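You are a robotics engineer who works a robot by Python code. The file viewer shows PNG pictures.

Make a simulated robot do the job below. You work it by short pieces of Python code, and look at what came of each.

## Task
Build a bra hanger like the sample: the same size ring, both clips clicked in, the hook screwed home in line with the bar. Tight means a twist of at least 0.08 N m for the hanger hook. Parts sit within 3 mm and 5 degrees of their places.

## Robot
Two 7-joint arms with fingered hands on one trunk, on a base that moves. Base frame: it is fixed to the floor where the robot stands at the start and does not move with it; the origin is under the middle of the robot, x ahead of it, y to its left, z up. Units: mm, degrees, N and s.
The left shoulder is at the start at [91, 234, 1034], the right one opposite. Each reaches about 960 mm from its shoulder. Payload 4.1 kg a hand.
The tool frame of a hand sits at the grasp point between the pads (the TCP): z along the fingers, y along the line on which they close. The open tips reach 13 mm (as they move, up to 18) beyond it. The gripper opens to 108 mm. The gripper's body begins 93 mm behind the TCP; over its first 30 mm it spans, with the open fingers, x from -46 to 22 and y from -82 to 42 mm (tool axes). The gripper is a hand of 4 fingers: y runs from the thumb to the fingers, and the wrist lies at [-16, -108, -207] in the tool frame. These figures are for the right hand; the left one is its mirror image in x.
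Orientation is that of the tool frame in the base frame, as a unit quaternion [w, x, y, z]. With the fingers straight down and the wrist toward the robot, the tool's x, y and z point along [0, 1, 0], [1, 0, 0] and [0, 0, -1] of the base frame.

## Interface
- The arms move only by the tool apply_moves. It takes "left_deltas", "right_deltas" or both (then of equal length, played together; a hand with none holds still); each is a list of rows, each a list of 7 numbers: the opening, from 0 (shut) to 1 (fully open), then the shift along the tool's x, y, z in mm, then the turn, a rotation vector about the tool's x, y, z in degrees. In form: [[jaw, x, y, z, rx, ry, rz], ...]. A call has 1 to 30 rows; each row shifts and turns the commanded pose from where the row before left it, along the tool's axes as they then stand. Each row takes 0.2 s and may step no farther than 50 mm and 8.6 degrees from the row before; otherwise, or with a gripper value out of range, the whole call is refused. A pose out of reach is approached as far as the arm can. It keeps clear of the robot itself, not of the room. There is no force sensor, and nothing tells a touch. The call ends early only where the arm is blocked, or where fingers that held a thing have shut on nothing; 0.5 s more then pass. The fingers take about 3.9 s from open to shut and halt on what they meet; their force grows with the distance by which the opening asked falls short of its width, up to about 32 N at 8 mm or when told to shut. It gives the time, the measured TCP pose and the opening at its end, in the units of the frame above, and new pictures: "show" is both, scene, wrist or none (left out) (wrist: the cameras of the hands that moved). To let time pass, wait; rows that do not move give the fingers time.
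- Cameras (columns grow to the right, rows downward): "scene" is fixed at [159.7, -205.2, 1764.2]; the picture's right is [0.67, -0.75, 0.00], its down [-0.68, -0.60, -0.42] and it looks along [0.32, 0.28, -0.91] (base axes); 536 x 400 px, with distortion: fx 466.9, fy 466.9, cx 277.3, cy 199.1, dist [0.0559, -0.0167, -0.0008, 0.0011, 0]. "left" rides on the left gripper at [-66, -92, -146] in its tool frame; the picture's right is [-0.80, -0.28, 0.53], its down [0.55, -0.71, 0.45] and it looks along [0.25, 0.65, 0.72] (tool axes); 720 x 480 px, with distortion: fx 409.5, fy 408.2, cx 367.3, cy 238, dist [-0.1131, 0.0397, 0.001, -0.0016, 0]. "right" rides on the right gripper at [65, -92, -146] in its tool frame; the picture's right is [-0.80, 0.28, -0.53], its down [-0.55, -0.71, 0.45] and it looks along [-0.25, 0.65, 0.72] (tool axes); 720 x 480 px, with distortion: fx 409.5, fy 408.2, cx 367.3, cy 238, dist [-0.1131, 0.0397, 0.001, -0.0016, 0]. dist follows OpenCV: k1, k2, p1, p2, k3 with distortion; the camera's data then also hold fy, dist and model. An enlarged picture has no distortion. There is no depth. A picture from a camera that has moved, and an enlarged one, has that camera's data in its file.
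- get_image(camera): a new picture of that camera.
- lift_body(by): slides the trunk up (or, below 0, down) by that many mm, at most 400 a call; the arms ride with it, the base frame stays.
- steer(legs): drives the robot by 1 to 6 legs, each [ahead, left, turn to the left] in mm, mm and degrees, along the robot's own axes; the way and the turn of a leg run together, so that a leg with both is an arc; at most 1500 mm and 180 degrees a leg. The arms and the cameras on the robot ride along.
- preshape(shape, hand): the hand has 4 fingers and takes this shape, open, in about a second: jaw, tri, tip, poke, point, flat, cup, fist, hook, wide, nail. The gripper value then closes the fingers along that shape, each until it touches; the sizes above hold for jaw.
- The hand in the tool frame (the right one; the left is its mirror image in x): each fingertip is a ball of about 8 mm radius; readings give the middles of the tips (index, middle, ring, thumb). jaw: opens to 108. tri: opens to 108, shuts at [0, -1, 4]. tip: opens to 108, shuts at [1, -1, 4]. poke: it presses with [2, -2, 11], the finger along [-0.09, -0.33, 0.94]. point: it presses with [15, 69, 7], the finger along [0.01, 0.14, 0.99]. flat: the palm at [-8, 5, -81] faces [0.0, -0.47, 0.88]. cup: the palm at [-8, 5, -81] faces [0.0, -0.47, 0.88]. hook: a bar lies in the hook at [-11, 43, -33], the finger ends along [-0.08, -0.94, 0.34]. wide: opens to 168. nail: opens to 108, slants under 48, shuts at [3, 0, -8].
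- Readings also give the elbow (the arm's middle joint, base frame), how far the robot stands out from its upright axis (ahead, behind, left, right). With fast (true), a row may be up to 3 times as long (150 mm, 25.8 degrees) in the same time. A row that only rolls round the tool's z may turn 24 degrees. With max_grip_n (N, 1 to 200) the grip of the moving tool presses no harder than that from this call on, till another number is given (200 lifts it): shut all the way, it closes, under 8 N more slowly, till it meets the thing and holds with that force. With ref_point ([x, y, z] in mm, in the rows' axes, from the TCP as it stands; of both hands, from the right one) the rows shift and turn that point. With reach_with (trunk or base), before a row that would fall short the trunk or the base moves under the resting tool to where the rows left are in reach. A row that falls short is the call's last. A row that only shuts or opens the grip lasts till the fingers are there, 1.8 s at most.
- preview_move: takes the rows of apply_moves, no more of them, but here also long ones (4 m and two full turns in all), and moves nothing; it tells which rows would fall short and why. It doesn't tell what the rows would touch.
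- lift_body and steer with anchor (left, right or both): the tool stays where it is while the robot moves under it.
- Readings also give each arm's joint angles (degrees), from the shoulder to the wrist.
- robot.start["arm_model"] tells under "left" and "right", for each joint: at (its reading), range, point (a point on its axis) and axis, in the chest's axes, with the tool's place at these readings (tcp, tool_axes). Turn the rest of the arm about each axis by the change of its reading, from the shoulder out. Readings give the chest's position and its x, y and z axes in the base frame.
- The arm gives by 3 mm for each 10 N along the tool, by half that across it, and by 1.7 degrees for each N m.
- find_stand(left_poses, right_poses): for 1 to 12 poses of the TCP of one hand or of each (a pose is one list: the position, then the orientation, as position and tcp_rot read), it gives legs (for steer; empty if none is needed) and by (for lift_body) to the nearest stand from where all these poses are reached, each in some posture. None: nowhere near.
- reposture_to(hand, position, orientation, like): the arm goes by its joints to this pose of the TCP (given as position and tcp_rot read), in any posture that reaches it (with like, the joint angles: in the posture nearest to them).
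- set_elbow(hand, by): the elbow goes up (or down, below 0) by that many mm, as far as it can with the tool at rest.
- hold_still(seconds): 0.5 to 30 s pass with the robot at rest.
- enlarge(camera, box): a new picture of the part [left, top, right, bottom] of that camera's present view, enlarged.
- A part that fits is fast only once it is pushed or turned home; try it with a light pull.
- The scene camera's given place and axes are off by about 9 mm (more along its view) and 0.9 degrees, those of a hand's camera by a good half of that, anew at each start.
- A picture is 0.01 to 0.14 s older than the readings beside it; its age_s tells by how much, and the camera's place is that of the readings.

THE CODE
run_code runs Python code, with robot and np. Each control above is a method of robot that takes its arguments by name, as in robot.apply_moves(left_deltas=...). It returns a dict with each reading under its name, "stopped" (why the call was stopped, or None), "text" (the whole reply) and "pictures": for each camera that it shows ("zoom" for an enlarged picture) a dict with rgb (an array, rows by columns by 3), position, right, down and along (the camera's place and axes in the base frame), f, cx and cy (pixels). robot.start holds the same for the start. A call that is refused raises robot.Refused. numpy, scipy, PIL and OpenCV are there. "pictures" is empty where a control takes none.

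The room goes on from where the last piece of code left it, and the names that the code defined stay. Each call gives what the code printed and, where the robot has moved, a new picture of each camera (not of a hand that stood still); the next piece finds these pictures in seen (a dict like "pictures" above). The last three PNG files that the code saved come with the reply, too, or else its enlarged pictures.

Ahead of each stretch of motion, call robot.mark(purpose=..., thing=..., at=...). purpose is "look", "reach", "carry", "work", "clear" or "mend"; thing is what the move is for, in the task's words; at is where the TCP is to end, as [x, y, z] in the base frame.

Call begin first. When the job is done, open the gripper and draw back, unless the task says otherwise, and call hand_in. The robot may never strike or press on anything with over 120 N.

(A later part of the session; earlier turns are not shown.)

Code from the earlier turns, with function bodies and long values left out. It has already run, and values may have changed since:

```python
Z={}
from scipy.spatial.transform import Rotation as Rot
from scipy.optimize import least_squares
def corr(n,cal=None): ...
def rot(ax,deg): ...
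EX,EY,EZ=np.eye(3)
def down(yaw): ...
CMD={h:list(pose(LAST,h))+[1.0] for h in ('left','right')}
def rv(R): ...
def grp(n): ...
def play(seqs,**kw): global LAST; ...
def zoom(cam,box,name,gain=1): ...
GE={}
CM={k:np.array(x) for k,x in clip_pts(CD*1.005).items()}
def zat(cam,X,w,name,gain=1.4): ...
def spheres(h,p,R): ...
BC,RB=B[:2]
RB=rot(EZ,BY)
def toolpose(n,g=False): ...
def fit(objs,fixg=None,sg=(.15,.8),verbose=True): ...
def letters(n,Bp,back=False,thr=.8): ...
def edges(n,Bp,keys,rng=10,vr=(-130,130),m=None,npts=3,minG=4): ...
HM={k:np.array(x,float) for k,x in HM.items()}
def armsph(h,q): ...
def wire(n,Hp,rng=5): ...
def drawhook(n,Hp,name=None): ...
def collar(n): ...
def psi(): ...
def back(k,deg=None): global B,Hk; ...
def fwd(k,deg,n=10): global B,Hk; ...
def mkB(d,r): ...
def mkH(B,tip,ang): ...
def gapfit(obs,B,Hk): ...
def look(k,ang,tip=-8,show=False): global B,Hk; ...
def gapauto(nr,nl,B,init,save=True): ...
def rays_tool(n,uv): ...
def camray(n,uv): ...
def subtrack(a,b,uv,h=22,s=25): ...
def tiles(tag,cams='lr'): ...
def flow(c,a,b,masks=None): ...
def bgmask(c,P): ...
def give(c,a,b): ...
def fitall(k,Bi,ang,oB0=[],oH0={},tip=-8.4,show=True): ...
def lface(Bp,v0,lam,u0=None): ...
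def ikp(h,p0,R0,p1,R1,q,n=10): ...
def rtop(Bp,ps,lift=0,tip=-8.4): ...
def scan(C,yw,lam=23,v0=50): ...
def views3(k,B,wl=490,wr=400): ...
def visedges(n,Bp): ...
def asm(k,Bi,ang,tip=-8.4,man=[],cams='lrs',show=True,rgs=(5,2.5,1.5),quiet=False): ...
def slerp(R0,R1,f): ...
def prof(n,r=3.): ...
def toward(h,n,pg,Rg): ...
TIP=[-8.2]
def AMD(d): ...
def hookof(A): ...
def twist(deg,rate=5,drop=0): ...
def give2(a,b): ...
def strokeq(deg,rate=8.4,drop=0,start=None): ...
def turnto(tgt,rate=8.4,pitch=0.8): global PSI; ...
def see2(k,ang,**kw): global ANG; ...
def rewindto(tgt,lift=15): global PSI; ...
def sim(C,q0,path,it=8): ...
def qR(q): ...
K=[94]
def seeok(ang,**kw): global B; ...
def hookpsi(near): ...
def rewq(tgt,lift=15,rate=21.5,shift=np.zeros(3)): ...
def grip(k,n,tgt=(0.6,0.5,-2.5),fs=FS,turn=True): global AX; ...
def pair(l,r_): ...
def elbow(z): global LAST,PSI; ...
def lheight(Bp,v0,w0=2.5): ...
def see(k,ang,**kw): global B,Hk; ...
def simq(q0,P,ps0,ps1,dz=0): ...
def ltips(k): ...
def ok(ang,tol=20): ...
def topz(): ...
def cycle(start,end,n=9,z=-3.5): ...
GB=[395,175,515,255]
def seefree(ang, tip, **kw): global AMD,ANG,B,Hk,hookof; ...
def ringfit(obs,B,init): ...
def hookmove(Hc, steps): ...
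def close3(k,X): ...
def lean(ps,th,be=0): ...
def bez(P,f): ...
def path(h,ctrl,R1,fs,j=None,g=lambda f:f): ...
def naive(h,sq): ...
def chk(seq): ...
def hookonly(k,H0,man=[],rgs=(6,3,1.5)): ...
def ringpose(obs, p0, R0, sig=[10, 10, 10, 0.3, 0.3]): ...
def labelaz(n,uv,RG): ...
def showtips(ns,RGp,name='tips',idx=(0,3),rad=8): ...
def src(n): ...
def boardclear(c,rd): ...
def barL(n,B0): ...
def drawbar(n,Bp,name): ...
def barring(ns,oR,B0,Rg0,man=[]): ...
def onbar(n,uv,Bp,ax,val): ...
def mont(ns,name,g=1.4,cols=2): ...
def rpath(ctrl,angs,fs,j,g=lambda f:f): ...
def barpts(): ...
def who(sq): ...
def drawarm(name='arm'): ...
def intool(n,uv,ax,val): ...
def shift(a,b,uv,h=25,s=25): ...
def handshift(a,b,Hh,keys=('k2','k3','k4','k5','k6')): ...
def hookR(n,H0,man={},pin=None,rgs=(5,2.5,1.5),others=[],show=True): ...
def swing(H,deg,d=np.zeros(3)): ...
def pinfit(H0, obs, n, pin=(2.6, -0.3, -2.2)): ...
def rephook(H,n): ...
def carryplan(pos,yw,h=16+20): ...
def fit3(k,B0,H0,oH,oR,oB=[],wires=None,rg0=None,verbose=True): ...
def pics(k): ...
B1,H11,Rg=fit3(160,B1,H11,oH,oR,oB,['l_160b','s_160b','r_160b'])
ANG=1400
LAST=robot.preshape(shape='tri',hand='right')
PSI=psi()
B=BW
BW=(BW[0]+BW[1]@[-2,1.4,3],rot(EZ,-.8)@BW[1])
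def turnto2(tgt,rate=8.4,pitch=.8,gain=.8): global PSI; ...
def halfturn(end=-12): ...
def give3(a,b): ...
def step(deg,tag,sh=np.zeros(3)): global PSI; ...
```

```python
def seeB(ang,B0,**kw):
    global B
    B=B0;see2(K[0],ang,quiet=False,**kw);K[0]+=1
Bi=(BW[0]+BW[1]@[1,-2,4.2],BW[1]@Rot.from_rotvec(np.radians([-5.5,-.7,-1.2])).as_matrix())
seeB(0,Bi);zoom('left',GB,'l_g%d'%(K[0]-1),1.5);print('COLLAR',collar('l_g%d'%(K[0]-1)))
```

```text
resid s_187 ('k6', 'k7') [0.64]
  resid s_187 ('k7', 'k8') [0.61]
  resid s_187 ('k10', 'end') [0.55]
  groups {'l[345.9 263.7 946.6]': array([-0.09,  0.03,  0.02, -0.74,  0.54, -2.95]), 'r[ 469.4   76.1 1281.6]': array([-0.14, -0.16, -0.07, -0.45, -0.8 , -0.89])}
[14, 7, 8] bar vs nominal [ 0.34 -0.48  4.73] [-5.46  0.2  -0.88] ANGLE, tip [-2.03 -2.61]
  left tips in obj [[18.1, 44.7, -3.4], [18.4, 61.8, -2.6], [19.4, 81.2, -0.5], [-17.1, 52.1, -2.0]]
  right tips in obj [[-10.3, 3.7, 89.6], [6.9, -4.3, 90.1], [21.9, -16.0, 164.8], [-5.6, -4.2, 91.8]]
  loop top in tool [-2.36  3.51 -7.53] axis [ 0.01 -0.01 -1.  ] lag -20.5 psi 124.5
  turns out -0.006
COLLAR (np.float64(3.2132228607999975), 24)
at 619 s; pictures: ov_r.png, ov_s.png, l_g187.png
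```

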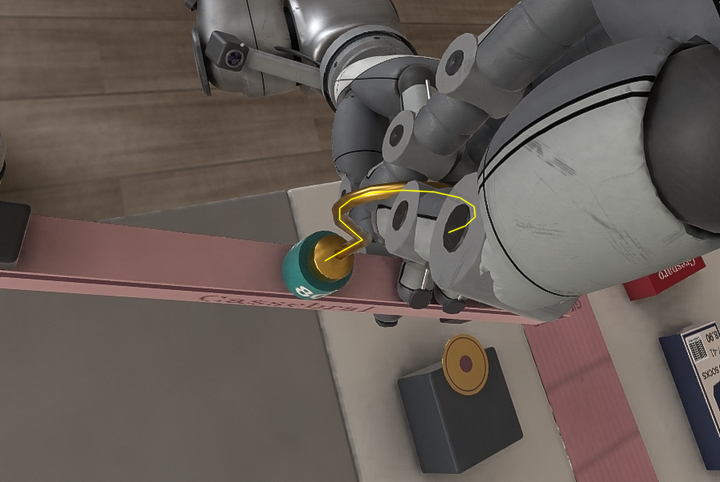

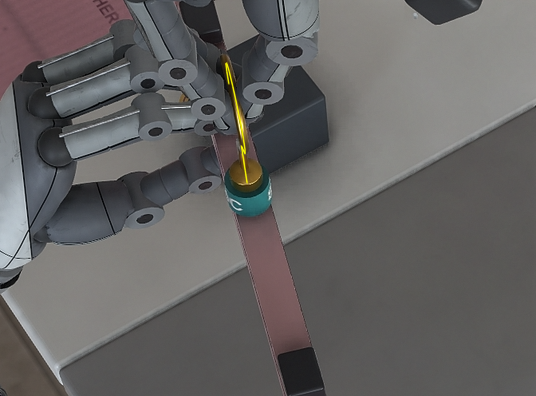

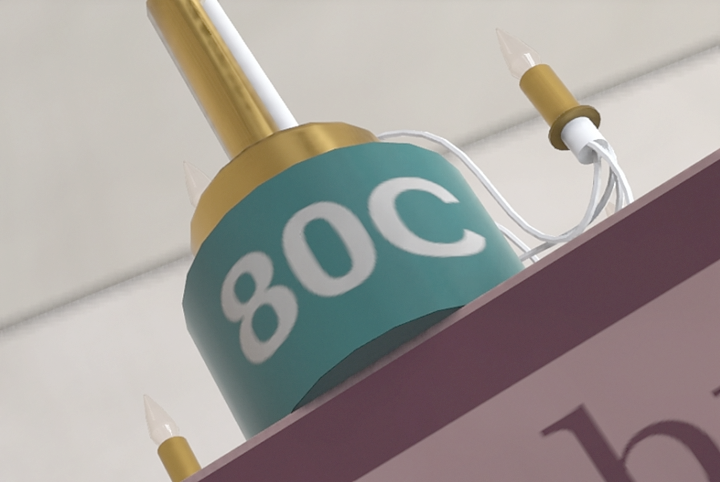

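```python
def fine(k,B0,ang,tip=-8.0,take=True,cams='lrs',oB=[]):
    if take:
        zoom('left',[230,40,720,400],'l_%s'%k,1.5);zoom('right',[10,180,460,480],'r_%s'%k,1.4);zat('scene',B0[0]+B0[1]@[70,0,0],85,'s_%sb'%k,1.2)
        zoom('left',[300,90,555,260],'l_%sb'%k,1.5);zat('scene',B0[0]+B0[1]@[0,-45,0],110,'s_%s'%k,1.2);zat('right',B0[0]+B0[1]@[65,0,0],170,'r_%sb'%k,1.5)
    TIP[0]=tip;A=(B0[0],B0[1],np.array([ang,0.]))
    for c in 'lr': GE.pop(grp('%s_%s'%(c,k)),None)
    for it,rg in enumerate((5,2.5,1.5,1.2)):
        ob=[('%s_%sb'%(c,k),wire('%s_%sb'%(c,k),hookof(A),rg)) for c in cams]
        for n in ['%s_%s'%(c,k) for c in cams]:
            ks,o=visedges(n,A);d=dict(letters(n,A,o[2]<0)) if abs(o[2])>60 and n[0]!='s' else {}
            if it>0: d.update(edges(n,A,ks,rng=10 if it==1 else 5,vr=(-92,25 if n[0]=='l' else -16),npts=5))
            ob.append((n,d))
        (A,)=fit([(AMD,A[2],A,ob+oB,[5]*6)],verbose=False)
    print(k,cams,[len(o[1]) for o in ob],'bar',BW[1].T@(A[0]-BW[0]),rv(BW[1].T@A[1]),'ANGLE %.2f'%A[2][0]);return A
A=fine(188,B,-1.5)
for n in ('l_188b','s_188b','r_188b'): drawhook(n,hookof(A),'ov_'+n[0])
for cams in ('l','ls','lr'): fine(188,A,-1.5,take=False,cams=cams)
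for cams in ('lrs','l','ls','lr'): fine(160,B1,-1,-4.8,take=False,cams=cams)
```

```text
188 lrs [7, 5, 8, 8, 2, 2] bar [-0.07 -0.19  4.01] [-5.32 -0.07 -0.85] ANGLE -2.15
188 l [8, 8] bar [ 3.09 -1.    2.  ] [-5.5  -0.3  -0.93] ANGLE 0.31
188 ls [7, 8, 8, 2] bar [ 1.45 -1.82  4.22] [-5.4  -0.21 -0.92] ANGLE -2.01
188 lr [7, 5, 8, 2] bar [ 1.62 -0.47  3.01] [-5.47  0.07 -0.97] ANGLE -0.96
160 lrs [11, 3, 5, 8, 2, 1] bar [-1.49 -0.66 -1.65] [ 1.05  0.01 -0.52] ANGLE -1.78
160 l [11, 8] bar [ 1.87 -1.1  -4.76] [ 0.97 -0.22 -0.62] ANGLE -0.51
160 ls [11, 5, 8, 1] bar [ 1.62 -0.67 -1.57] [ 0.9  -0.29 -0.58] ANGLE -0.73
160 lr [11, 3, 8, 2] bar [-1.99 -1.65 -3.62] [ 0.97  0.47 -0.72] ANGLE -0.81
at 619 s; pictures: ov_l.png, ov_s.png, ov_r.png
```

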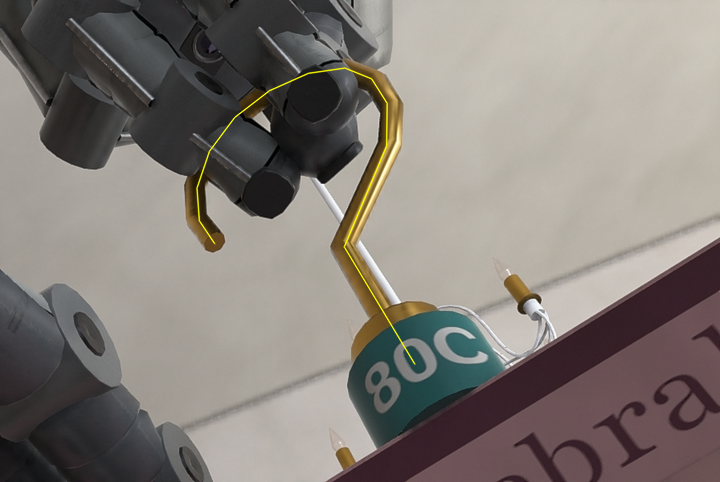

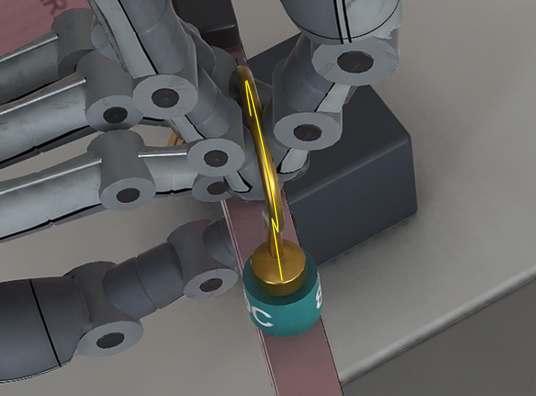

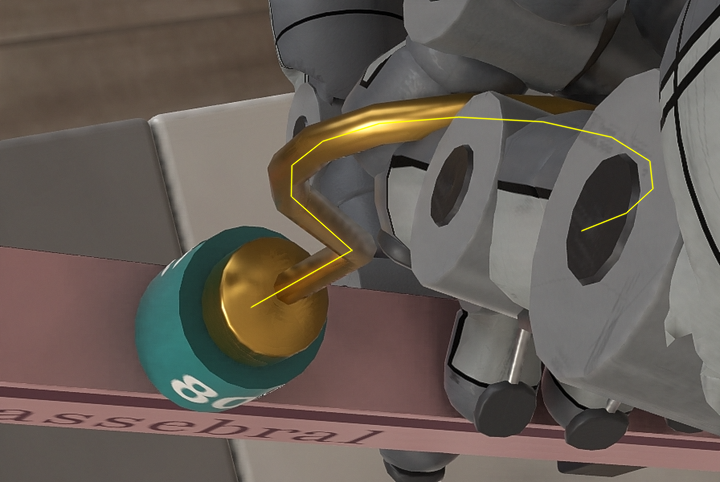

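```python
sq=strokeq(3,3,0);play({'right':sq});PSI=psi()
A=fine(189,A,-2)
for cams in ('l','ls','lr'): fine(189,A,-2,take=False,cams=cams)
tiles('F6','l');give3('F0','F6')
for nm,uvs in (('r_%sb',[(300,160),(400,115),(362,245),(270,280)]),('l_%sb',[(214,238),(394,125),(343,246),(425,360)])):
    print(nm,[shift(nm%188,nm%189,uv,22,22)[:2].round(1).tolist() for uv in uvs])
mont(['l_188b','l_189b','r_188b','r_189b'],'m1')
```

```text
t 620.3 stopped None
right [ 472.   188.7 1136.1] err [1.79 1.52 2.05] [-0.11 -0.03 -0.03] w 0.0 tips [[8.5, 3.5, 4.1], [-10.4, 2.0, 3.5], [-28.1, -4.6, -71.2], [1.4, -2.3, 2.0]] q [95.2, 22.9, -80.9, 99.9, 115.5, -49.2, -35.3] el [472.5, -228.5, 1412.2]
189 lrs [7, 5, 7, 8, 2, 2] bar [ 0.51 -0.2   4.83] [-6.42 -0.01 -0.83] ANGLE -2.31
189 l [7, 8] bar [ 3.05 -0.82  2.57] [-6.2  -0.12 -0.78] ANGLE 0.13
189 ls [7, 7, 8, 2] bar [ 2.34 -1.49  4.84] [-6.61 -0.22 -0.86] ANGLE -1.99
189 lr [7, 5, 8, 2] bar [ 1.54 -0.62  3.89] [-6.3   0.17 -0.87] ANGLE -1.60
GIVE F0 -> F6 112 24 rot(u,v,w) [-0.225  0.068  0.06 ] [0.003 0.002 0.002] tcp shift(u,v,w) [ 0.69 -0.41 -0.35] => 0.132 Nm
r_%sb [[-10.9, -0.8], [-7.0, -6.0], [-7.0, -11.0], [-5.7, -11.4]]
l_%sb [[-1.1, 0.4], [-3.6, -2.6], [-2.4, -2.4], [-3.7, -1.9]]
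at 620 s; pictures: scene, right, s_189.png, r_189b.png, m1.png
```

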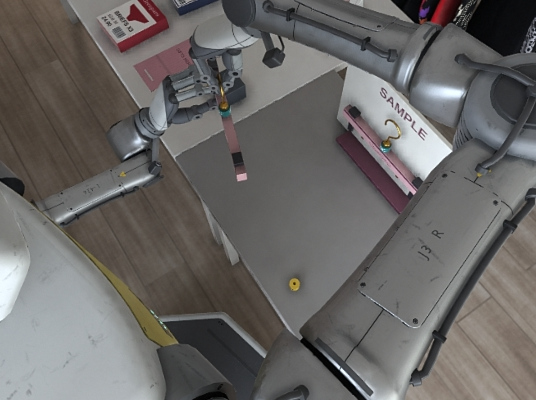

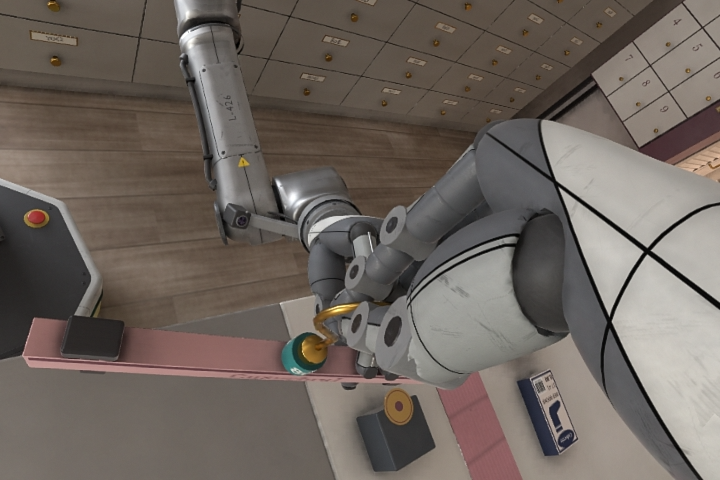

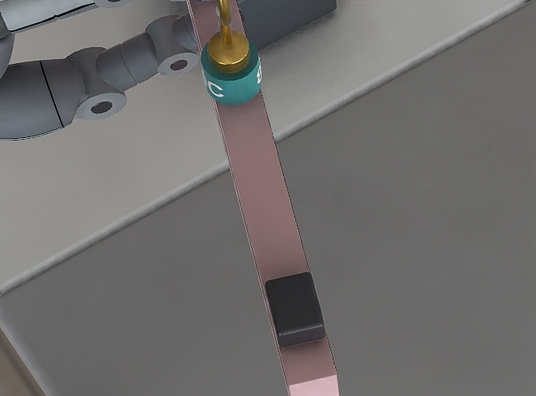

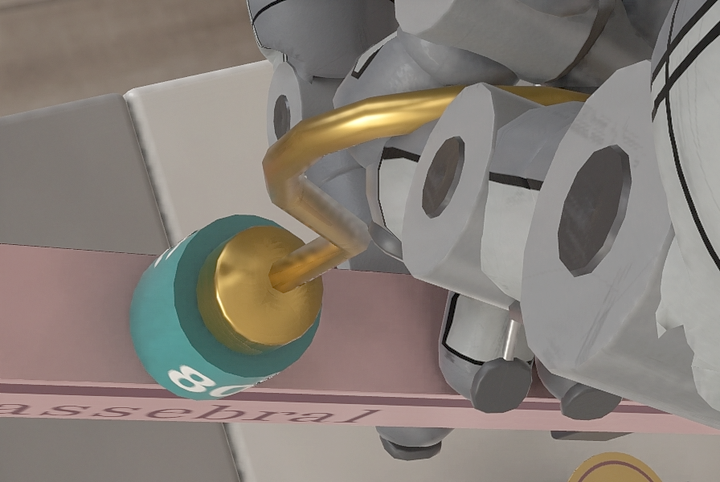

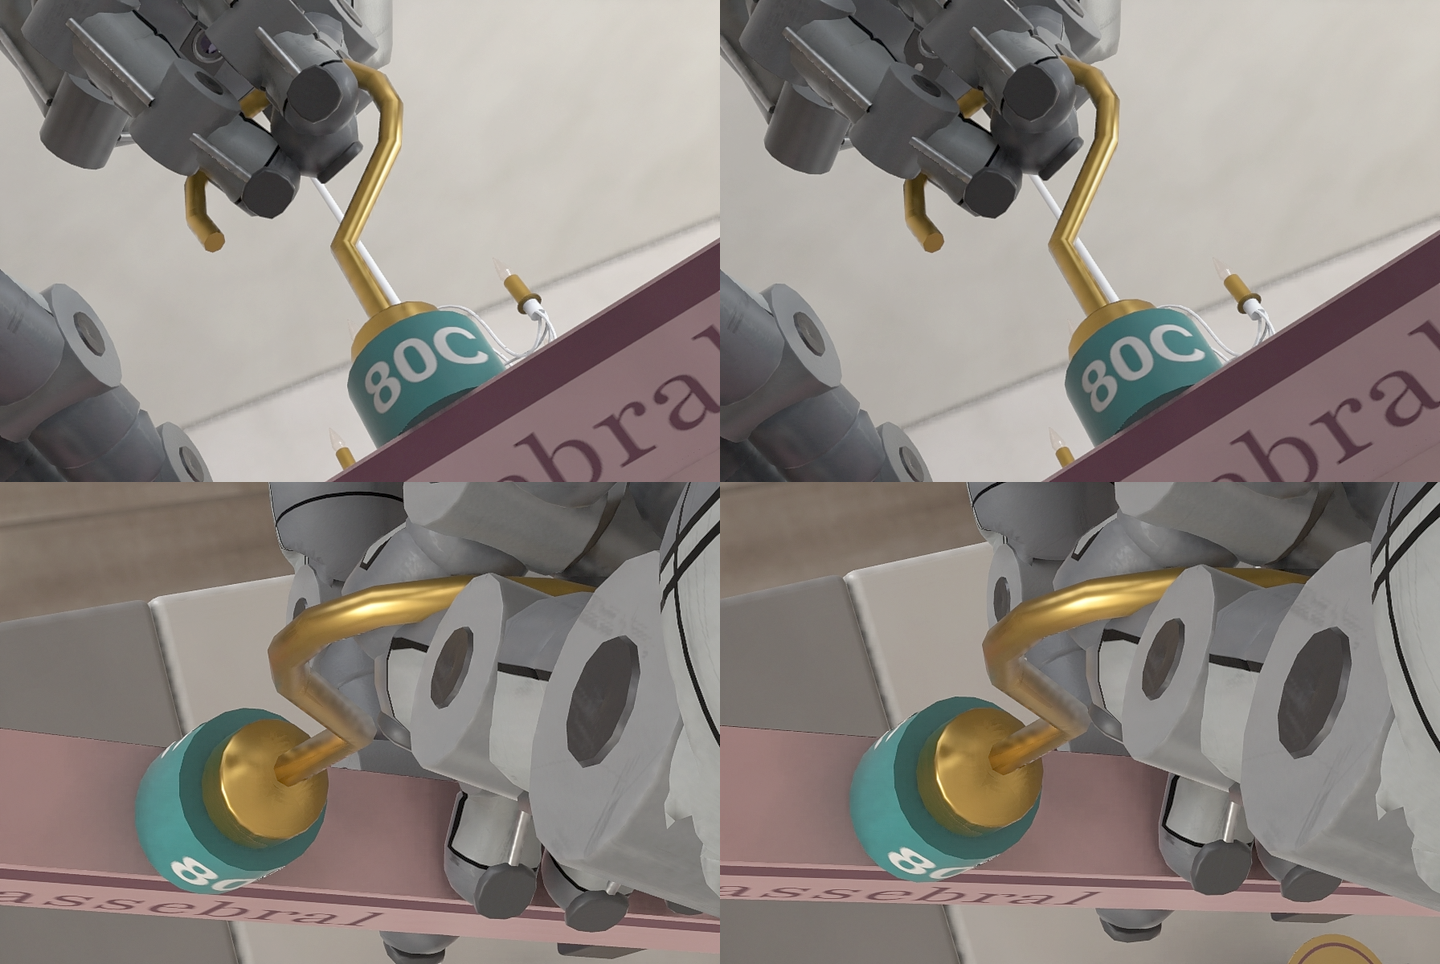

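```python
sq=strokeq(5,3,0);play({'right':sq});PSI=psi()
A=fine(190,(A[0],rot(EZ,-1.5)@A[1]),-2)
for cams in ('l','ls','lr'): fine(190,A,-2,take=False,cams=cams)
tiles('F7','lr');give3('F0','F7');B=A;print(ltips(190).round(1))
p,R=toolpose('r_190',True);o=R.T@hookof(A)[1][:,0];print('lag',np.degrees(np.arctan(o[1]/o[0])))
mont(['l_189b','l_190b','r_189b','r_190b'],'m1')
```

```text
t 621.6 stopped None
right [ 471.7  189.1 1136.1] err [1.45 1.93 2.05] [ 0.03 -0.11  0.21] w 0.0 tips [[8.5, 3.5, 4.1], [-10.4, 2.0, 3.5], [-28.1, -4.6, -71.2], [1.4, -2.3, 2.0]] q [96.4, 24.0, -83.0, 102.5, 112.5, -45.1, -28.4] el [473.3, -233.3, 1423.6]
190 lrs [7, 5, 7, 8, 2, 2] bar [0.46 0.88 6.25] [-7.91  0.54 -0.54] ANGLE -2.14
190 l [7, 8] bar [ 3.15 -0.38  4.02] [-7.98  0.45 -0.61] ANGLE 0.29
190 ls [7, 7, 8, 2] bar [ 2.31 -0.58  6.38] [-8.03  0.38 -0.63] ANGLE -2.15
190 lr [7, 5, 8, 2] bar [1.79 0.23 4.92] [-8.    0.73 -0.66] ANGLE -1.45
GIVE F0 -> F7 112 24 rot(u,v,w) [-0.262  0.098  0.036] [0.003 0.002 0.002] tcp shift(u,v,w) [ 0.57 -0.31 -0.41] => 0.154 Nm
[[ 19.2  43.9  -4.6]
 [ 19.1  61.8  -4.7]
 [ 19.9  80.   -0.3]
 [-15.9  51.5  -3.1]]
lag -25.871170468274162
at 622 s; pictures: scene, right, s_190.png, r_190b.png, m1.png
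```

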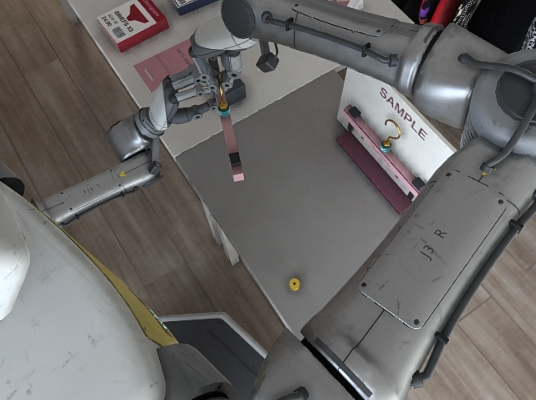

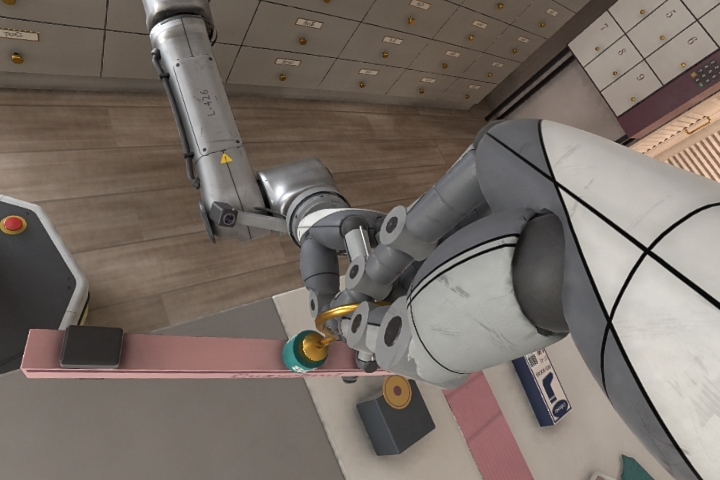

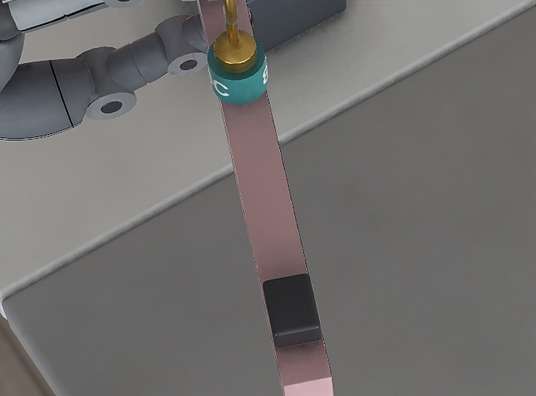

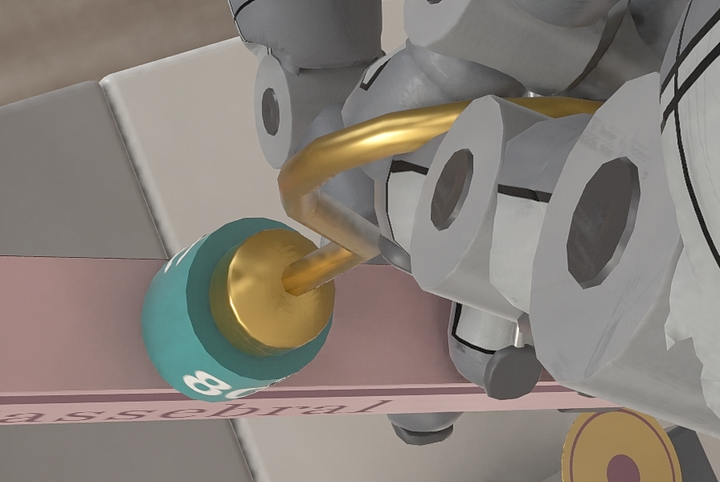

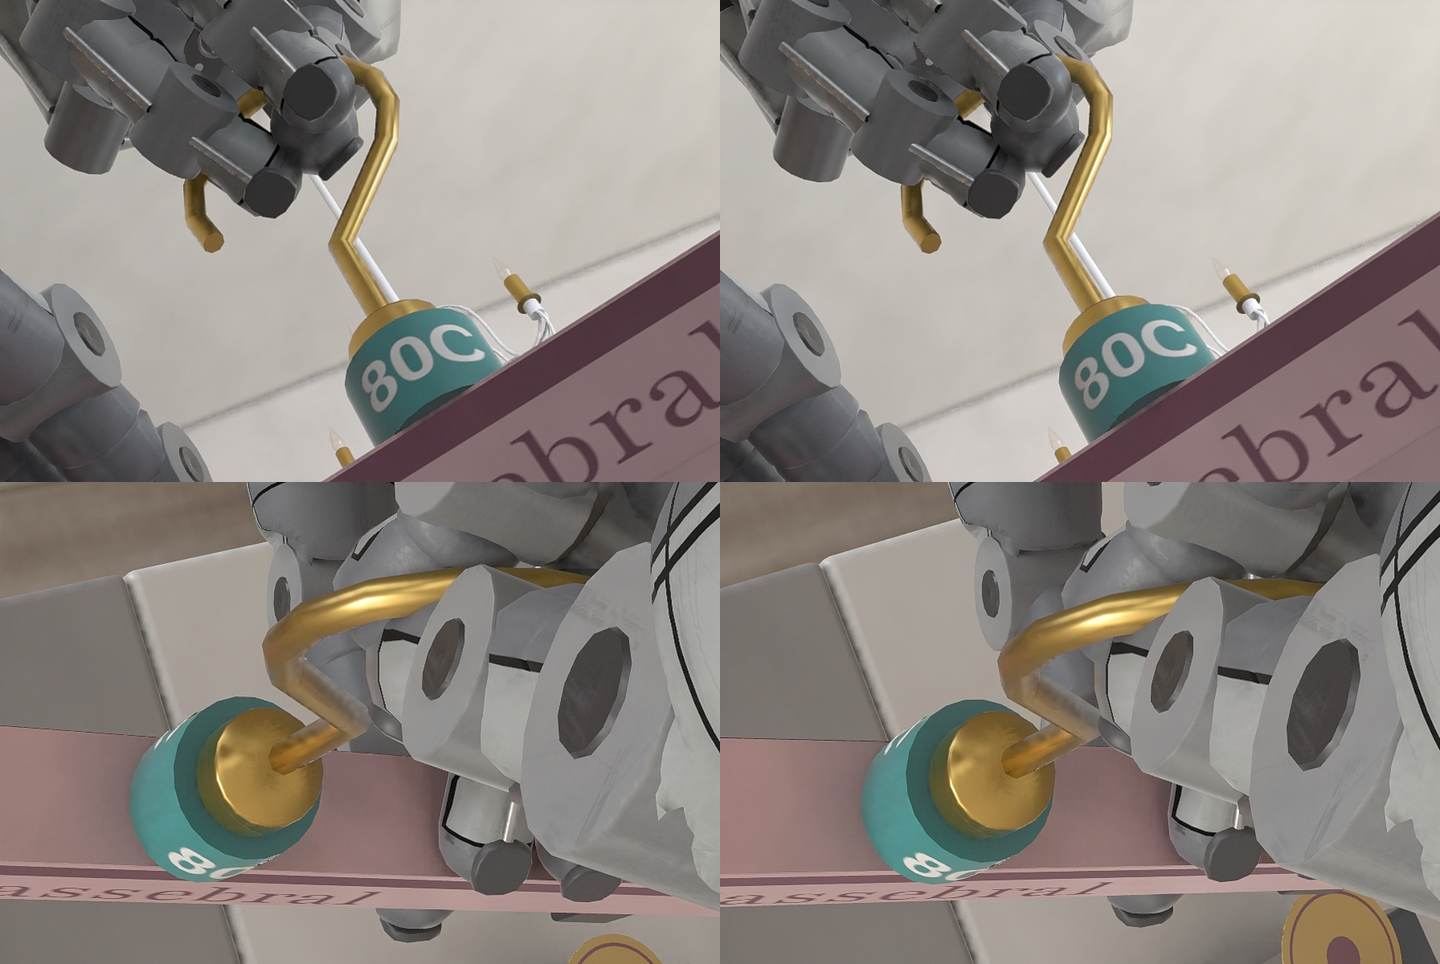

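```python
pr,Rr,_=CMD['right'];robot.mark(purpose='clear',thing='hanger hook',at=[470.,-200.,1170.])
play({'right':[(pr,Rr,.36)]})
tiles('F8','lr');give3('F8','F7')
# the right arm's own yield, from the floor and cabinet in its camera
P,Q,I=flow('r','F8','F7');n='r_tF8_0';cam=corr(n);Rc=np.stack([cam['right'],cam['down'],cam['along']],1);o=cam['position'];W=P@Rc.T
r2=(P[:,:2]**2).sum(1);u,v=(P[:,:2]*(1-.1131*r2+.0397*r2**2)[:,None]*409+[367,238]).T
m=((u<150)&(v<170))|((u>300)&(v<110));dep=np.minimum(-o[2]/np.minimum(W[:,2],-.01),1800)
def f(x):
    X=(W[m]*dep[m,None]-x[3:])@Rot.from_rotvec(np.radians(x[:3])).as_matrix()@Rc;return np.r_[((X[:,:2]/X[:,2:])-Q[m,:2]).ravel()*1200/.15,x[3:]/.7]
s=least_squares(f,np.zeros(6),loss='soft_l1');s=least_squares(f,s.x,loss='cauchy');print(m.sum(),np.array2string(s.x,precision=3),'=> %.3f Nm'%(s.x[2]/1.7))
A=fine(191,(A[0]+BW[1]@[-1,0,-1.5],rot(EZ,1.5)@A[1]),-2)
for cams in ('l','ls','lr'): fine(191,A,-2,take=False,cams=cams)
for n in ('l_191b','s_191b','r_191b'): drawhook(n,hookof(A),'ov_'+n[0])
```

```text
t 624.3 stopped None
right [ 472.1  189.3 1135.3] err [1.85 2.13 1.25] [ 0.08 -0.33 -0.01] w 38.4 tips [[9.1, 27.1, 4.6], [-9.4, 27.2, 4.5], [-27.6, -8.0, -60.3], [-2.1, -26.6, 3.5]] q [96.4, 24.0, -83.1, 102.5, 112.3, -44.8, -28.1] el [474.2, -230.7, 1421.7]
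GIVE F8 -> F7 105 24 rot(u,v,w) [-0.257  0.083  0.039] [0.004 0.002 0.002] tcp shift(u,v,w) [ 0.67 -0.38 -0.26] => 0.151 Nm
59 [-0.098  0.092  0.295 -0.05  -0.116  0.189] => 0.174 Nm
191 lrs [12, 8, 7, 8, 2, 2] bar [-2.41  1.64  2.14] [-3.78 -0.66 -0.67] ANGLE -2.32
191 l [12, 8] bar [ 1.26 -0.58  1.33] [-3.91 -0.73 -0.8 ] ANGLE -1.03
191 ls [12, 7, 8, 2] bar [ 0.8  -1.23  2.49] [-3.97 -0.94 -0.82] ANGLE -1.60
191 lr [12, 8, 8, 2] bar [-1.09  0.7   2.13] [-3.84 -0.01 -0.68] ANGLE -2.18
at 624 s; pictures: scene, right, ov_l.png, ov_s.png, ov_r.png
```

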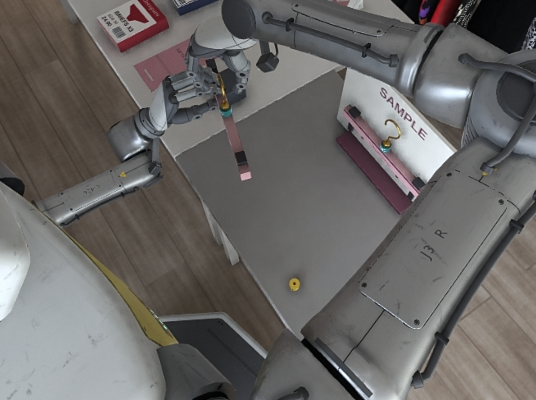

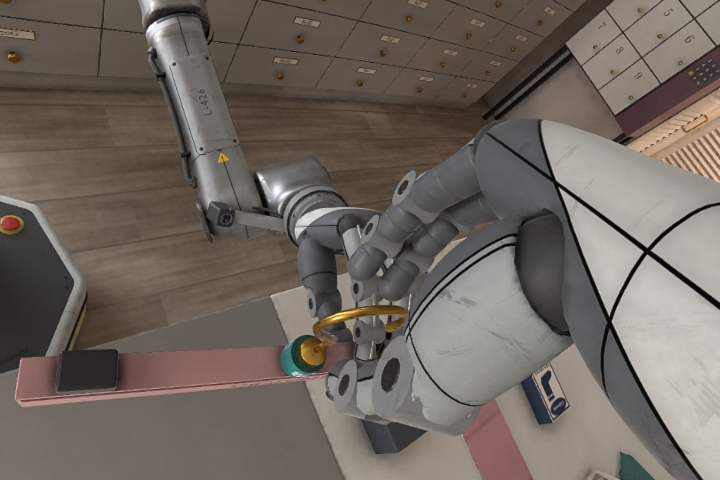

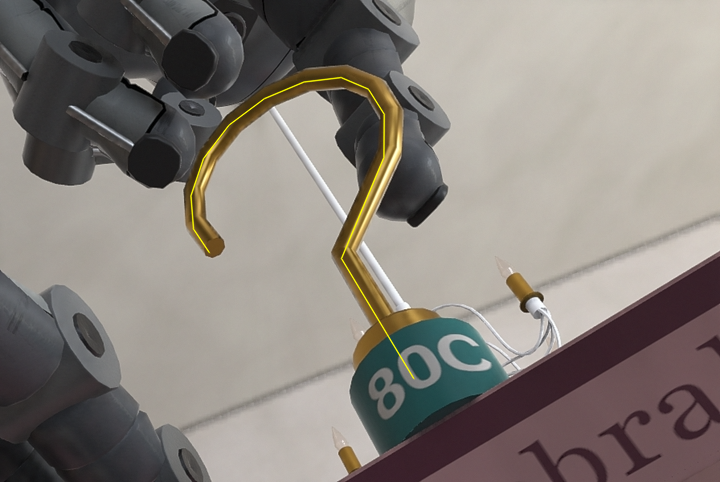

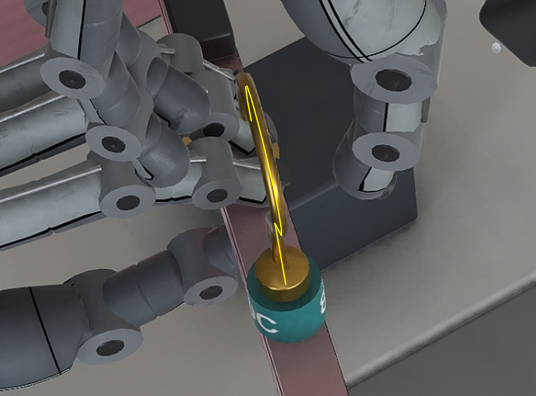

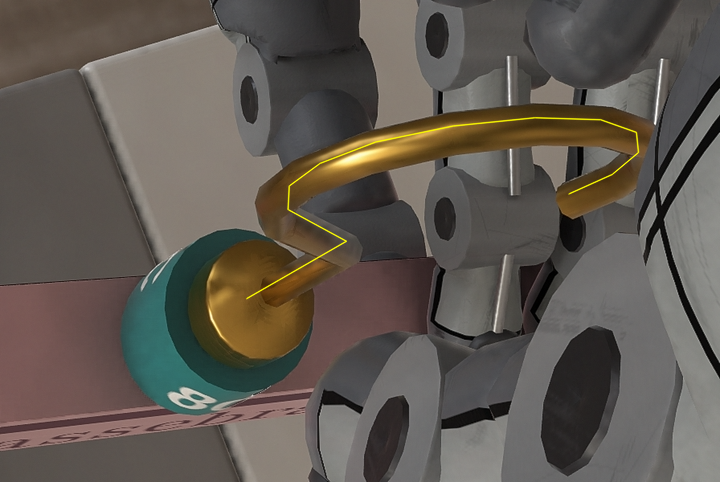

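```python
print('orig bar',BC,RB,CM)
p,R=toolpose('l_191');A_l=fine(191,A,-2,take=False,cams='l');p,R=toolpose('l_191',True);YB=(R.T@(A_l[0]-p),R.T@A_l[1]);print(YB,p-CMD['left'][0])
yw=-21;Rf=rot(EZ,yw);cF=np.r_[np.array(BC)[:2]+[34,-8],800.3+11+24]
Rh_=Rf@rot(EX,-2)@YB[1].T;ph_=cF-Rh_@YB[0];print(ph_,Rh_)
pl,Rl,_=CMD['left'];pr,Rr,_=CMD['right'];N=28
PR=np.array([400,-300,1120.])
sr=path('right',[pr+[0,0,95],pr+[0,-120,90],PR],down(35),np.r_[prof(22,6),np.ones(N-22)],g=lambda f:np.clip((f-.07)/.93,0,1))
sr=[(p_,R_,.36 if i<4 else 1) for i,(p_,R_,_) in enumerate(sr)]
sl=path('left',[pl+[-10,-20,-60],ph_+[0,0,70],ph_],Rh_,np.r_[np.zeros(N-20),prof(20,5)],g=lambda f:min(1,f/.95))
chk({'left':sl,'right':sr});print(np.array([s[0]-pr for s in sr[:9]]).round())
print([round(float((lambda c,rd:(c[2:,2]-rd[2:]).min())(*spheres('left',p_,R_))-800)) for p_,R_,_ in sl],[round(float((lambda c,rd:(c[:,2]-rd).min())(*armsph('left',q[0]))-800)) for q in naive('left',sl)])
```

```text
orig bar [427.68  87.57 808.85] [[ 0.89  0.45  0.  ]
 [-0.45  0.89  0.  ]
 [ 0.    0.    1.  ]] {'snt': array([-35.69,   6.73,   3.65]), 'snb': array([-35.69,   6.73,  -3.65]), 'sft': array([-35.69,  -6.73,   3.65]), 'tft': array([-63.84,  -6.73,   3.65]), 'tnt': array([-63.84,   6.73,   3.65]), 'tnb': array([-63.84,   6.73,  -3.65]), 'hfl': array([ 11.79, -11.38,   8.5 ]), 'hfr': array([  0.  , -11.38,   8.5 ]), 'hnl': array([11.79, 11.38,  8.5 ]), 'hnr': array([ 0.  , 11.38,  8.5 ]), 'hnlb': array([11.79, 11.38, -8.5 ]), 'hnrb': array([ 0.  , 11.38, -8.5 ]), 'hc': array([5.9, 0. , 8.5]), 'sfb': array([-35.69,  -6.73,  -3.65]), 'tfb': array([-63.84,  -6.73,  -3.65]), 'hflb': array([ 11.79, -11.38,  -8.5 ]), 'hfrb': array([  0.  , -11.38,  -8.5 ])}
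191 l [12, 8] bar [ 1.26 -0.58  1.33] [-3.91 -0.73 -0.8 ] ANGLE -1.03
(array([-52.  ,  -0.43,   2.89]), array([[-0.01,  1.  , -0.04],
       [ 1.  ,  0.01,  0.  ],
       [ 0.  , -0.04, -1.  ]])) [-0.97 -0.65 -0.47]
[480.19 128.23 834.1 ] [[ 0.35  0.94 -0.03]
 [ 0.93 -0.35 -0.07]
 [-0.08  0.   -1.  ]]
hands / right-bar / right margin / q6 / left margin / board / table
[[ 56  60  66  74  85  98 110 123 138 155 174 195 218 242 269 300 335 368 396 417 428 422 408 396 387 383 385 386]
 [ 75  80  88  97 107 117 125 129 132 137 144 150 160 172 188 208 234 260 282 302 316 325 329 335 341 346 349 351]
 [ 42  41  41  40  37  34  30  26  21  17  13   9   4   0 -99 -99 -99 -99 -99 -99 -99 -99 -99 -99 -99 -99 -99 -99]
 [-45 -46 -46 -45 -42 -38 -35 -31 -29 -29 -31 -34 -37 -40 -42 -42 -41 -39 -37 -35 -33 -33 -33 -33 -33 -33 -33 -33]
 [ 43  43  43  43  43  43  43  43  44  44  42  40  37  34  32  29  27  25  24  23  22  22  22  23  24  25  26  27]
 [280 282 284 289 294 300 303 305 305 300 295 288 280 271 261 250 238 230 231 237 244 249 249 249 249 249 249 249]
 [345 350 358 367 377 388 396 403 407 409 410 408 404 398 390 380 367 356 345 337 331 328 328 328 328 328 328 328]]
left [  9.  36. -51. 117.   7. -62.  45.] [ 154.  439. 1026.]
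right [  99.  112. -129.  144.   41.  -33.   46.] [  89. -605. 1461.]
max step [(np.float64(16.2), np.float64(6.0)), (np.float64(52.2), np.float64(5.2))]
right hand would fall short: row 16, 17, 18, 19, 20, 21, 22, 23, 24, 25, 26, 27, 28 (row 16: joint 3, 4 at its end (1 is at the shoulder); short by 11.0 mm and 1.0 degrees; another posture of the arm reaches the last pose; with reach_with the robot looks for a place from which the rows are in reach)
[[ -0.  -0.   3.]
 [ -0.  -0.   8.]
 [ -0.  -1.  16.]
 [ -0.  -4.  25.]
 [ -0.  -8.  35.]
 [ -1. -16.  46.]
 [ -1. -28.  54.]
 [ -2. -42.  61.]
 [ -4. -60.  65.]]
[77, 77, 77, 77, 77, 77, 77, 77, 79, 83, 89, 98, 109, 120, 132, 137, 128, 119, 110, 101, 92, 83, 74, 65, 57, 49, 44, 41] [46, 46, 46, 46, 46, 46, 46, 46, 47, 50, 55, 61, 70, 79, 88, 97, 106, 115, 125, 134, 142, 150, 157, 163, 163, 163, 159, 157]
at 624 s; pictures: scene
```

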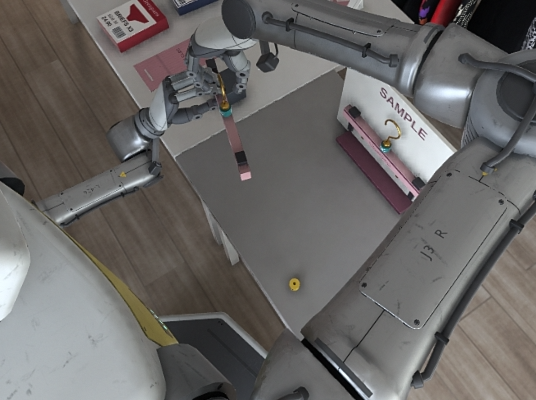

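```python
PR=np.array([490,-160,1050.])
sr=path('right',[pr+[0,0,100],pr+[10,-140,70],PR],down(80),np.r_[prof(24,6),np.ones(N-24)],g=lambda f:np.clip((f-.07)/.93,0,1))
sr=[(p_,R_,.36 if i<4 else 1) for i,(p_,R_,_) in enumerate(sr)]
chk({'left':sl,'right':sr});print(np.array([s[0]-pr for s in sr[:10]]).round().tolist())
out=[]
for (p_,R_,_),(pL_,RL_,_) in zip(sr,sl):
    Hh=hookof((pL_+RL_@YB[0],RL_@YB[1],[-1.5,0]));hk=np.array([Hh[0]+Hh[1]@x for x in HM.values()]);c,rd=spheres('right',p_,R_);out.append(round((np.linalg.norm(hk[:,None]-c[None],axis=2)-rd).min()))
print(out);print([q[0][4:].round().tolist() for q in naive('left',sl)][10:22])
```

```text
hands / right-bar / right margin / q6 / left margin / board / table
[[ 55  59  65  73  82  94 104 114 124 135 146 157 167 177 186 196 206 216 228 238 246 250 252 251 245 240 241 242]
 [ 75  80  87  95 105 113 120 125 131 134 138 142 146 149 152 155 158 160 164 169 176 183 190 199 208 214 219 221]
 [ 42  41  41  41  39  38  36  34  31  29  26  24  21  19  16  14  12  11  10  10  10  10  11  11  11  11  11  11]
 [-45 -46 -46 -46 -46 -45 -43 -42 -41 -40 -38 -37 -35 -34 -32 -31 -30 -29 -28 -27 -26 -25 -24 -24 -24 -24 -24 -24]
 [ 43  43  43  43  43  43  43  43  44  44  42  40  37  34  32  29  27  25  24  23  22  22  22  23  24  25  26  27]
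 [280 281 284 287 291 294 296 296 294 291 286 280 273 264 254 242 227 210 193 179 168 160 154 152 152 152 152 152]
 [345 350 357 365 375 384 391 396 399 400 399 395 390 382 372 360 346 330 312 296 281 270 262 258 258 258 258 258]]
left [  9.  36. -51. 117.   7. -62.  45.] [ 154.  439. 1026.]
right [  86.   73. -106.  133.   81.  -24.   -4.] [ 336. -527. 1427.]
max step [(np.float64(16.2), np.float64(6.0)), (np.float64(34.3), np.float64(2.1))]
every row is in reach
[[0.0, -0.0, 3.0], [0.0, -0.0, 8.0], [0.0, -1.0, 15.0], [0.0, -3.0, 23.0], [0.0, -7.0, 33.0], [1.0, -14.0, 42.0], [2.0, -23.0, 49.0], [2.0, -33.0, 54.0], [3.0, -46.0, 57.0], [4.0, -61.0, 58.0]]
[8, 8, 9, 10, 14, 20, 27, 34, 42, 52, 63, 74, 87, 100, 113, 126, 139, 153, 168, 183, 197, 210, 223, 237, 249, 257, 261, 263]
[[-8.0, 43.0, 30.0], [-9.0, 38.0, 31.0], [-11.0, 31.0, 33.0], [-13.0, 23.0, 34.0], [-14.0, 16.0, 36.0], [-16.0, 8.0, 38.0], [-16.0, -1.0, 40.0], [-16.0, -9.0, 42.0], [-15.0, -18.0, 43.0], [-13.0, -27.0, 44.0], [-10.0, -35.0, 45.0], [-7.0, -43.0, 45.0]]
at 624 s; pictures: scene
```

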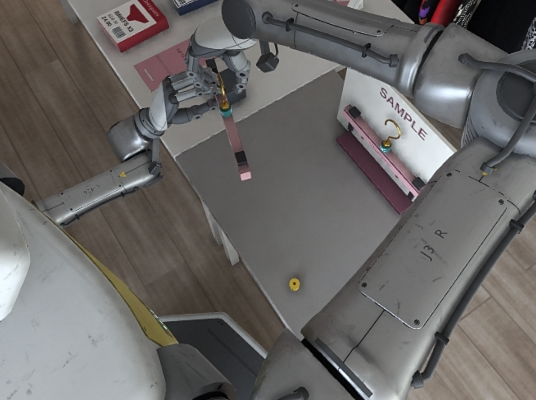

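```python
robot.mark(purpose='carry',thing='bra hanger',at=[float(ph_[0]),float(ph_[1]),812.])
play({'left':sl,'right':sr})
Z['l_cur']=robot.get_image(camera='left')['pictures']['left'];p,R=toolpose('l_cur');Bf=(p+R@YB[0],R@YB[1])
zoom('left',[230,40,720,400],'l_192',1.5);zat('scene',Bf[0]+Bf[1]@[25,0,0],190,'s_192',1.2);zat('right',Bf[0]+Bf[1]@[25,0,0],330,'r_192',1.4)
TIP[0]=-8;BN0=(cF,Rf);Af,Hf=asm(192,Bf,-1.5,tip=0,quiet=True)
for v_ in (-134,0,134): print(v_,(Af[0]+Af[1]@[0,v_,-9.25]).round(1))
p,R=toolpose('l_192',True);print(np.array(LAST['left_fingertips'])@R.T+p)
```

```text
t 631.1 stopped None
left [481.  127.8 834.6] err [ 0.81 -0.43  0.5 ] [-0.08 -0.31  0.07] w 23.3 tips [[-7.8, 18.2, 3.6], [10.1, 18.3, 4.1], [27.1, 18.3, -1.1], [-0.1, -18.2, 1.1]] q [8.5, 35.1, -50.9, 116.5, 6.2, -61.2, 44.6] el [148.4, 438.5, 1031.0]
right [ 490.3 -157.4 1049.9] err [ 0.3  2.6 -0.1] [ 0.22 -0.13 -0.33] w 104.9 tips [[9.6, 60.6, 4.4], [-9.2, 60.6, 4.0], [-27.6, -8.0, -60.3], [-7.3, -61.0, 2.2]] q [85.5, 72.3, -106.7, 133.0, 78.0, -22.8, -1.7] el [334.3, -523.2, 1427.1]
[20, 20, 11] bar vs nominal [ 2.15  0.08 -1.51] [1.46 0.2  1.04] ANGLE, tip [-1.03 35.05]
  left tips in obj [[17.6, 43.9, -2.3], [17.9, 61.7, -4.6], [17.9, 79.1, -1.1], [-18.7, 52.0, -0.8]]
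  right tips in obj [[-153.7, 213.3, 81.8], [-150.5, 213.8, 100.3], [-214.8, 278.6, 129.5], [-270.7, 216.1, 119.1]]
  loop top in tool [-33.85 209.67 217.44] axis [-0.99 -0.17  0.01] lag -80.2 psi 80.0
-134 [418.  -46.8 821.1]
0 [463.8  79.1 824.5]
134 [509.5 205.  827.9]
[[495.3  114.18 832.57]
 [501.57 130.85 830.73]
 [507.56 147.12 834.63]
 [463.87 134.17 834.33]]
at 631 s; pictures: scene, right, left, ov_l.png, ov_r.png, ov_s.png
```

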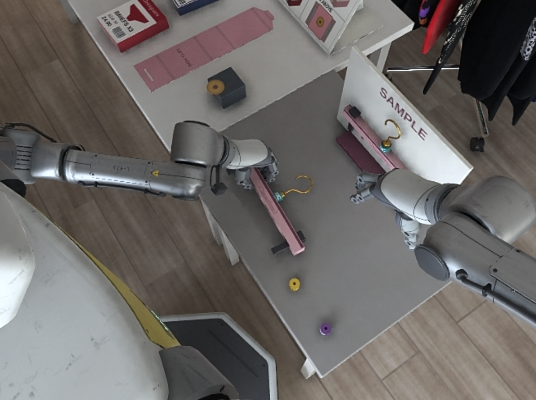

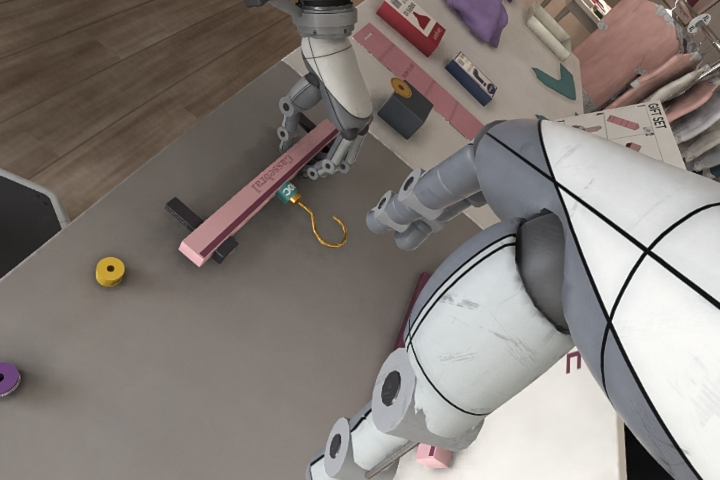

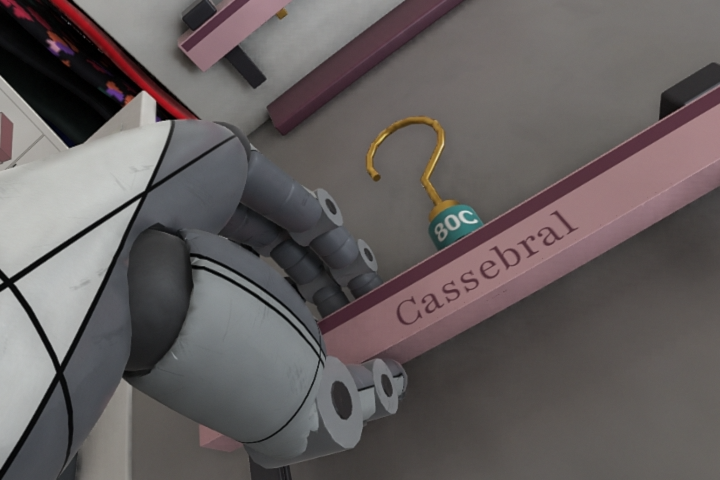

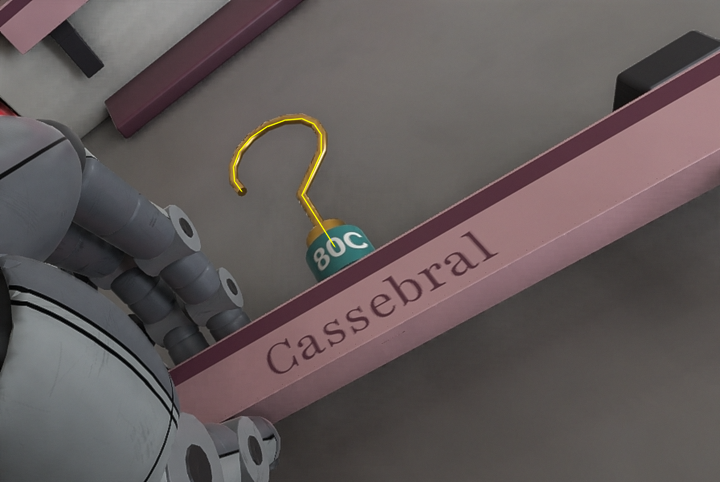

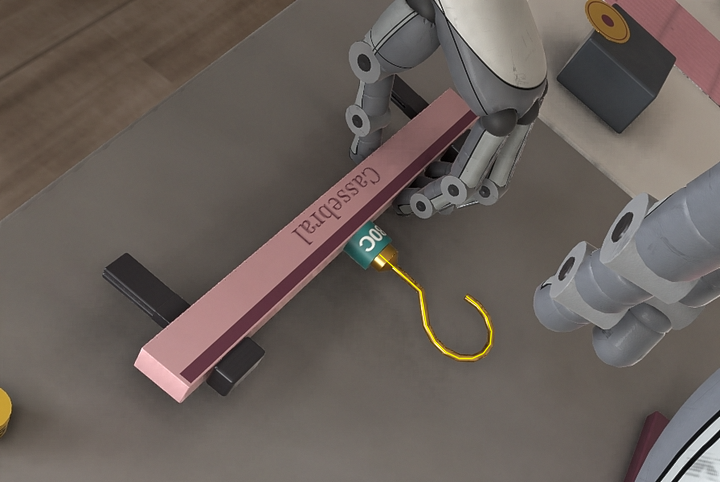

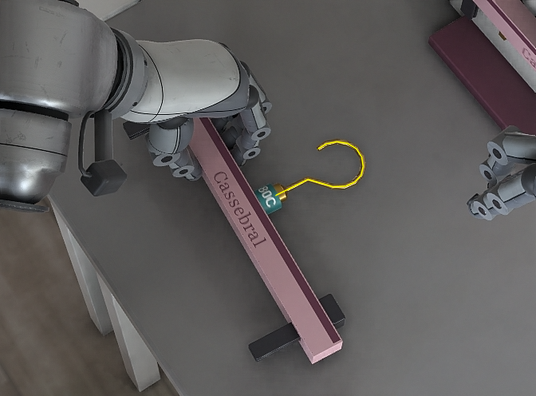

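```python
pl,Rl,_=CMD['left'];D=rot(Rf[:,0],-1.3);pn=pl+[0,0,-22.3]
robot.mark(purpose='carry',thing='bra hanger',at=[float(x) for x in pn])
play({'left':path('left',[pn],D@Rl,[.12,.35,.6,.8,.92,.98,1])})
Bf=(Af[0]+[0,0,-21.1],D@Af[1])
def laid(k,Bf):
    zoom('left',[230,40,720,400],'l_%s'%k,1.5);zat('scene',Bf[0]+Bf[1]@[25,0,0],190,'s_%s'%k,1.2);zat('right',Bf[0]+Bf[1]@[25,0,0],330,'r_%s'%k,1.4)
    Af,Hf=asm(k,Bf,-1.5,tip=0,quiet=True)
    for v_ in (-134,0,134): print(v_,(Af[0]+Af[1]@[0,v_,-9.25]).round(1))
    p,R=toolpose('l_%s'%k,True);print(np.array(LAST['left_fingertips'])@R.T+p);return Af
Af=laid(193,Bf)
```

```text
t 633.0 stopped None
left [480.9 128.3 811.1] err [ 0.71  0.07 -0.7 ] [-0.08 -0.23  0.07] w 23.3 tips [[-7.8, 18.2, 3.6], [10.1, 18.3, 4.1], [27.6, 18.7, -1.6], [-0.1, -18.2, 1.1]] q [7.5, 34.4, -50.8, 113.0, 6.4, -56.8, 44.1] el [141.3, 433.2, 1025.9]
[20, 20, 12] bar vs nominal [  2.17   0.54 -22.79] [0.03 0.15 1.19] ANGLE, tip [-1.    9.96]
  left tips in obj [[17.7, 43.7, -2.5], [18.0, 61.5, -4.8], [18.6, 79.5, -0.9], [-18.6, 52.0, -1.1]]
  right tips in obj [[-159.7, 230.7, 81.5], [-156.5, 231.3, 100.0], [-222.5, 294.4, 129.1], [-276.8, 230.6, 118.4]]
  loop top in tool [-33.79 209.98 238.72] axis [-0.99 -0.17  0.01] lag -80.4 psi 80.0
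-134 [418.5 -46.8 803.2]
0 [463.9  79.3 803.3]
134 [509.3 205.4 803.3]
[[495.39 114.43 809.99]
 [501.67 131.04 807.7 ]
 [508.28 147.77 811.61]
 [464.   134.5  811.49]]
at 633 s; pictures: scene, left, ov_l.png, ov_r.png, ov_s.png
```

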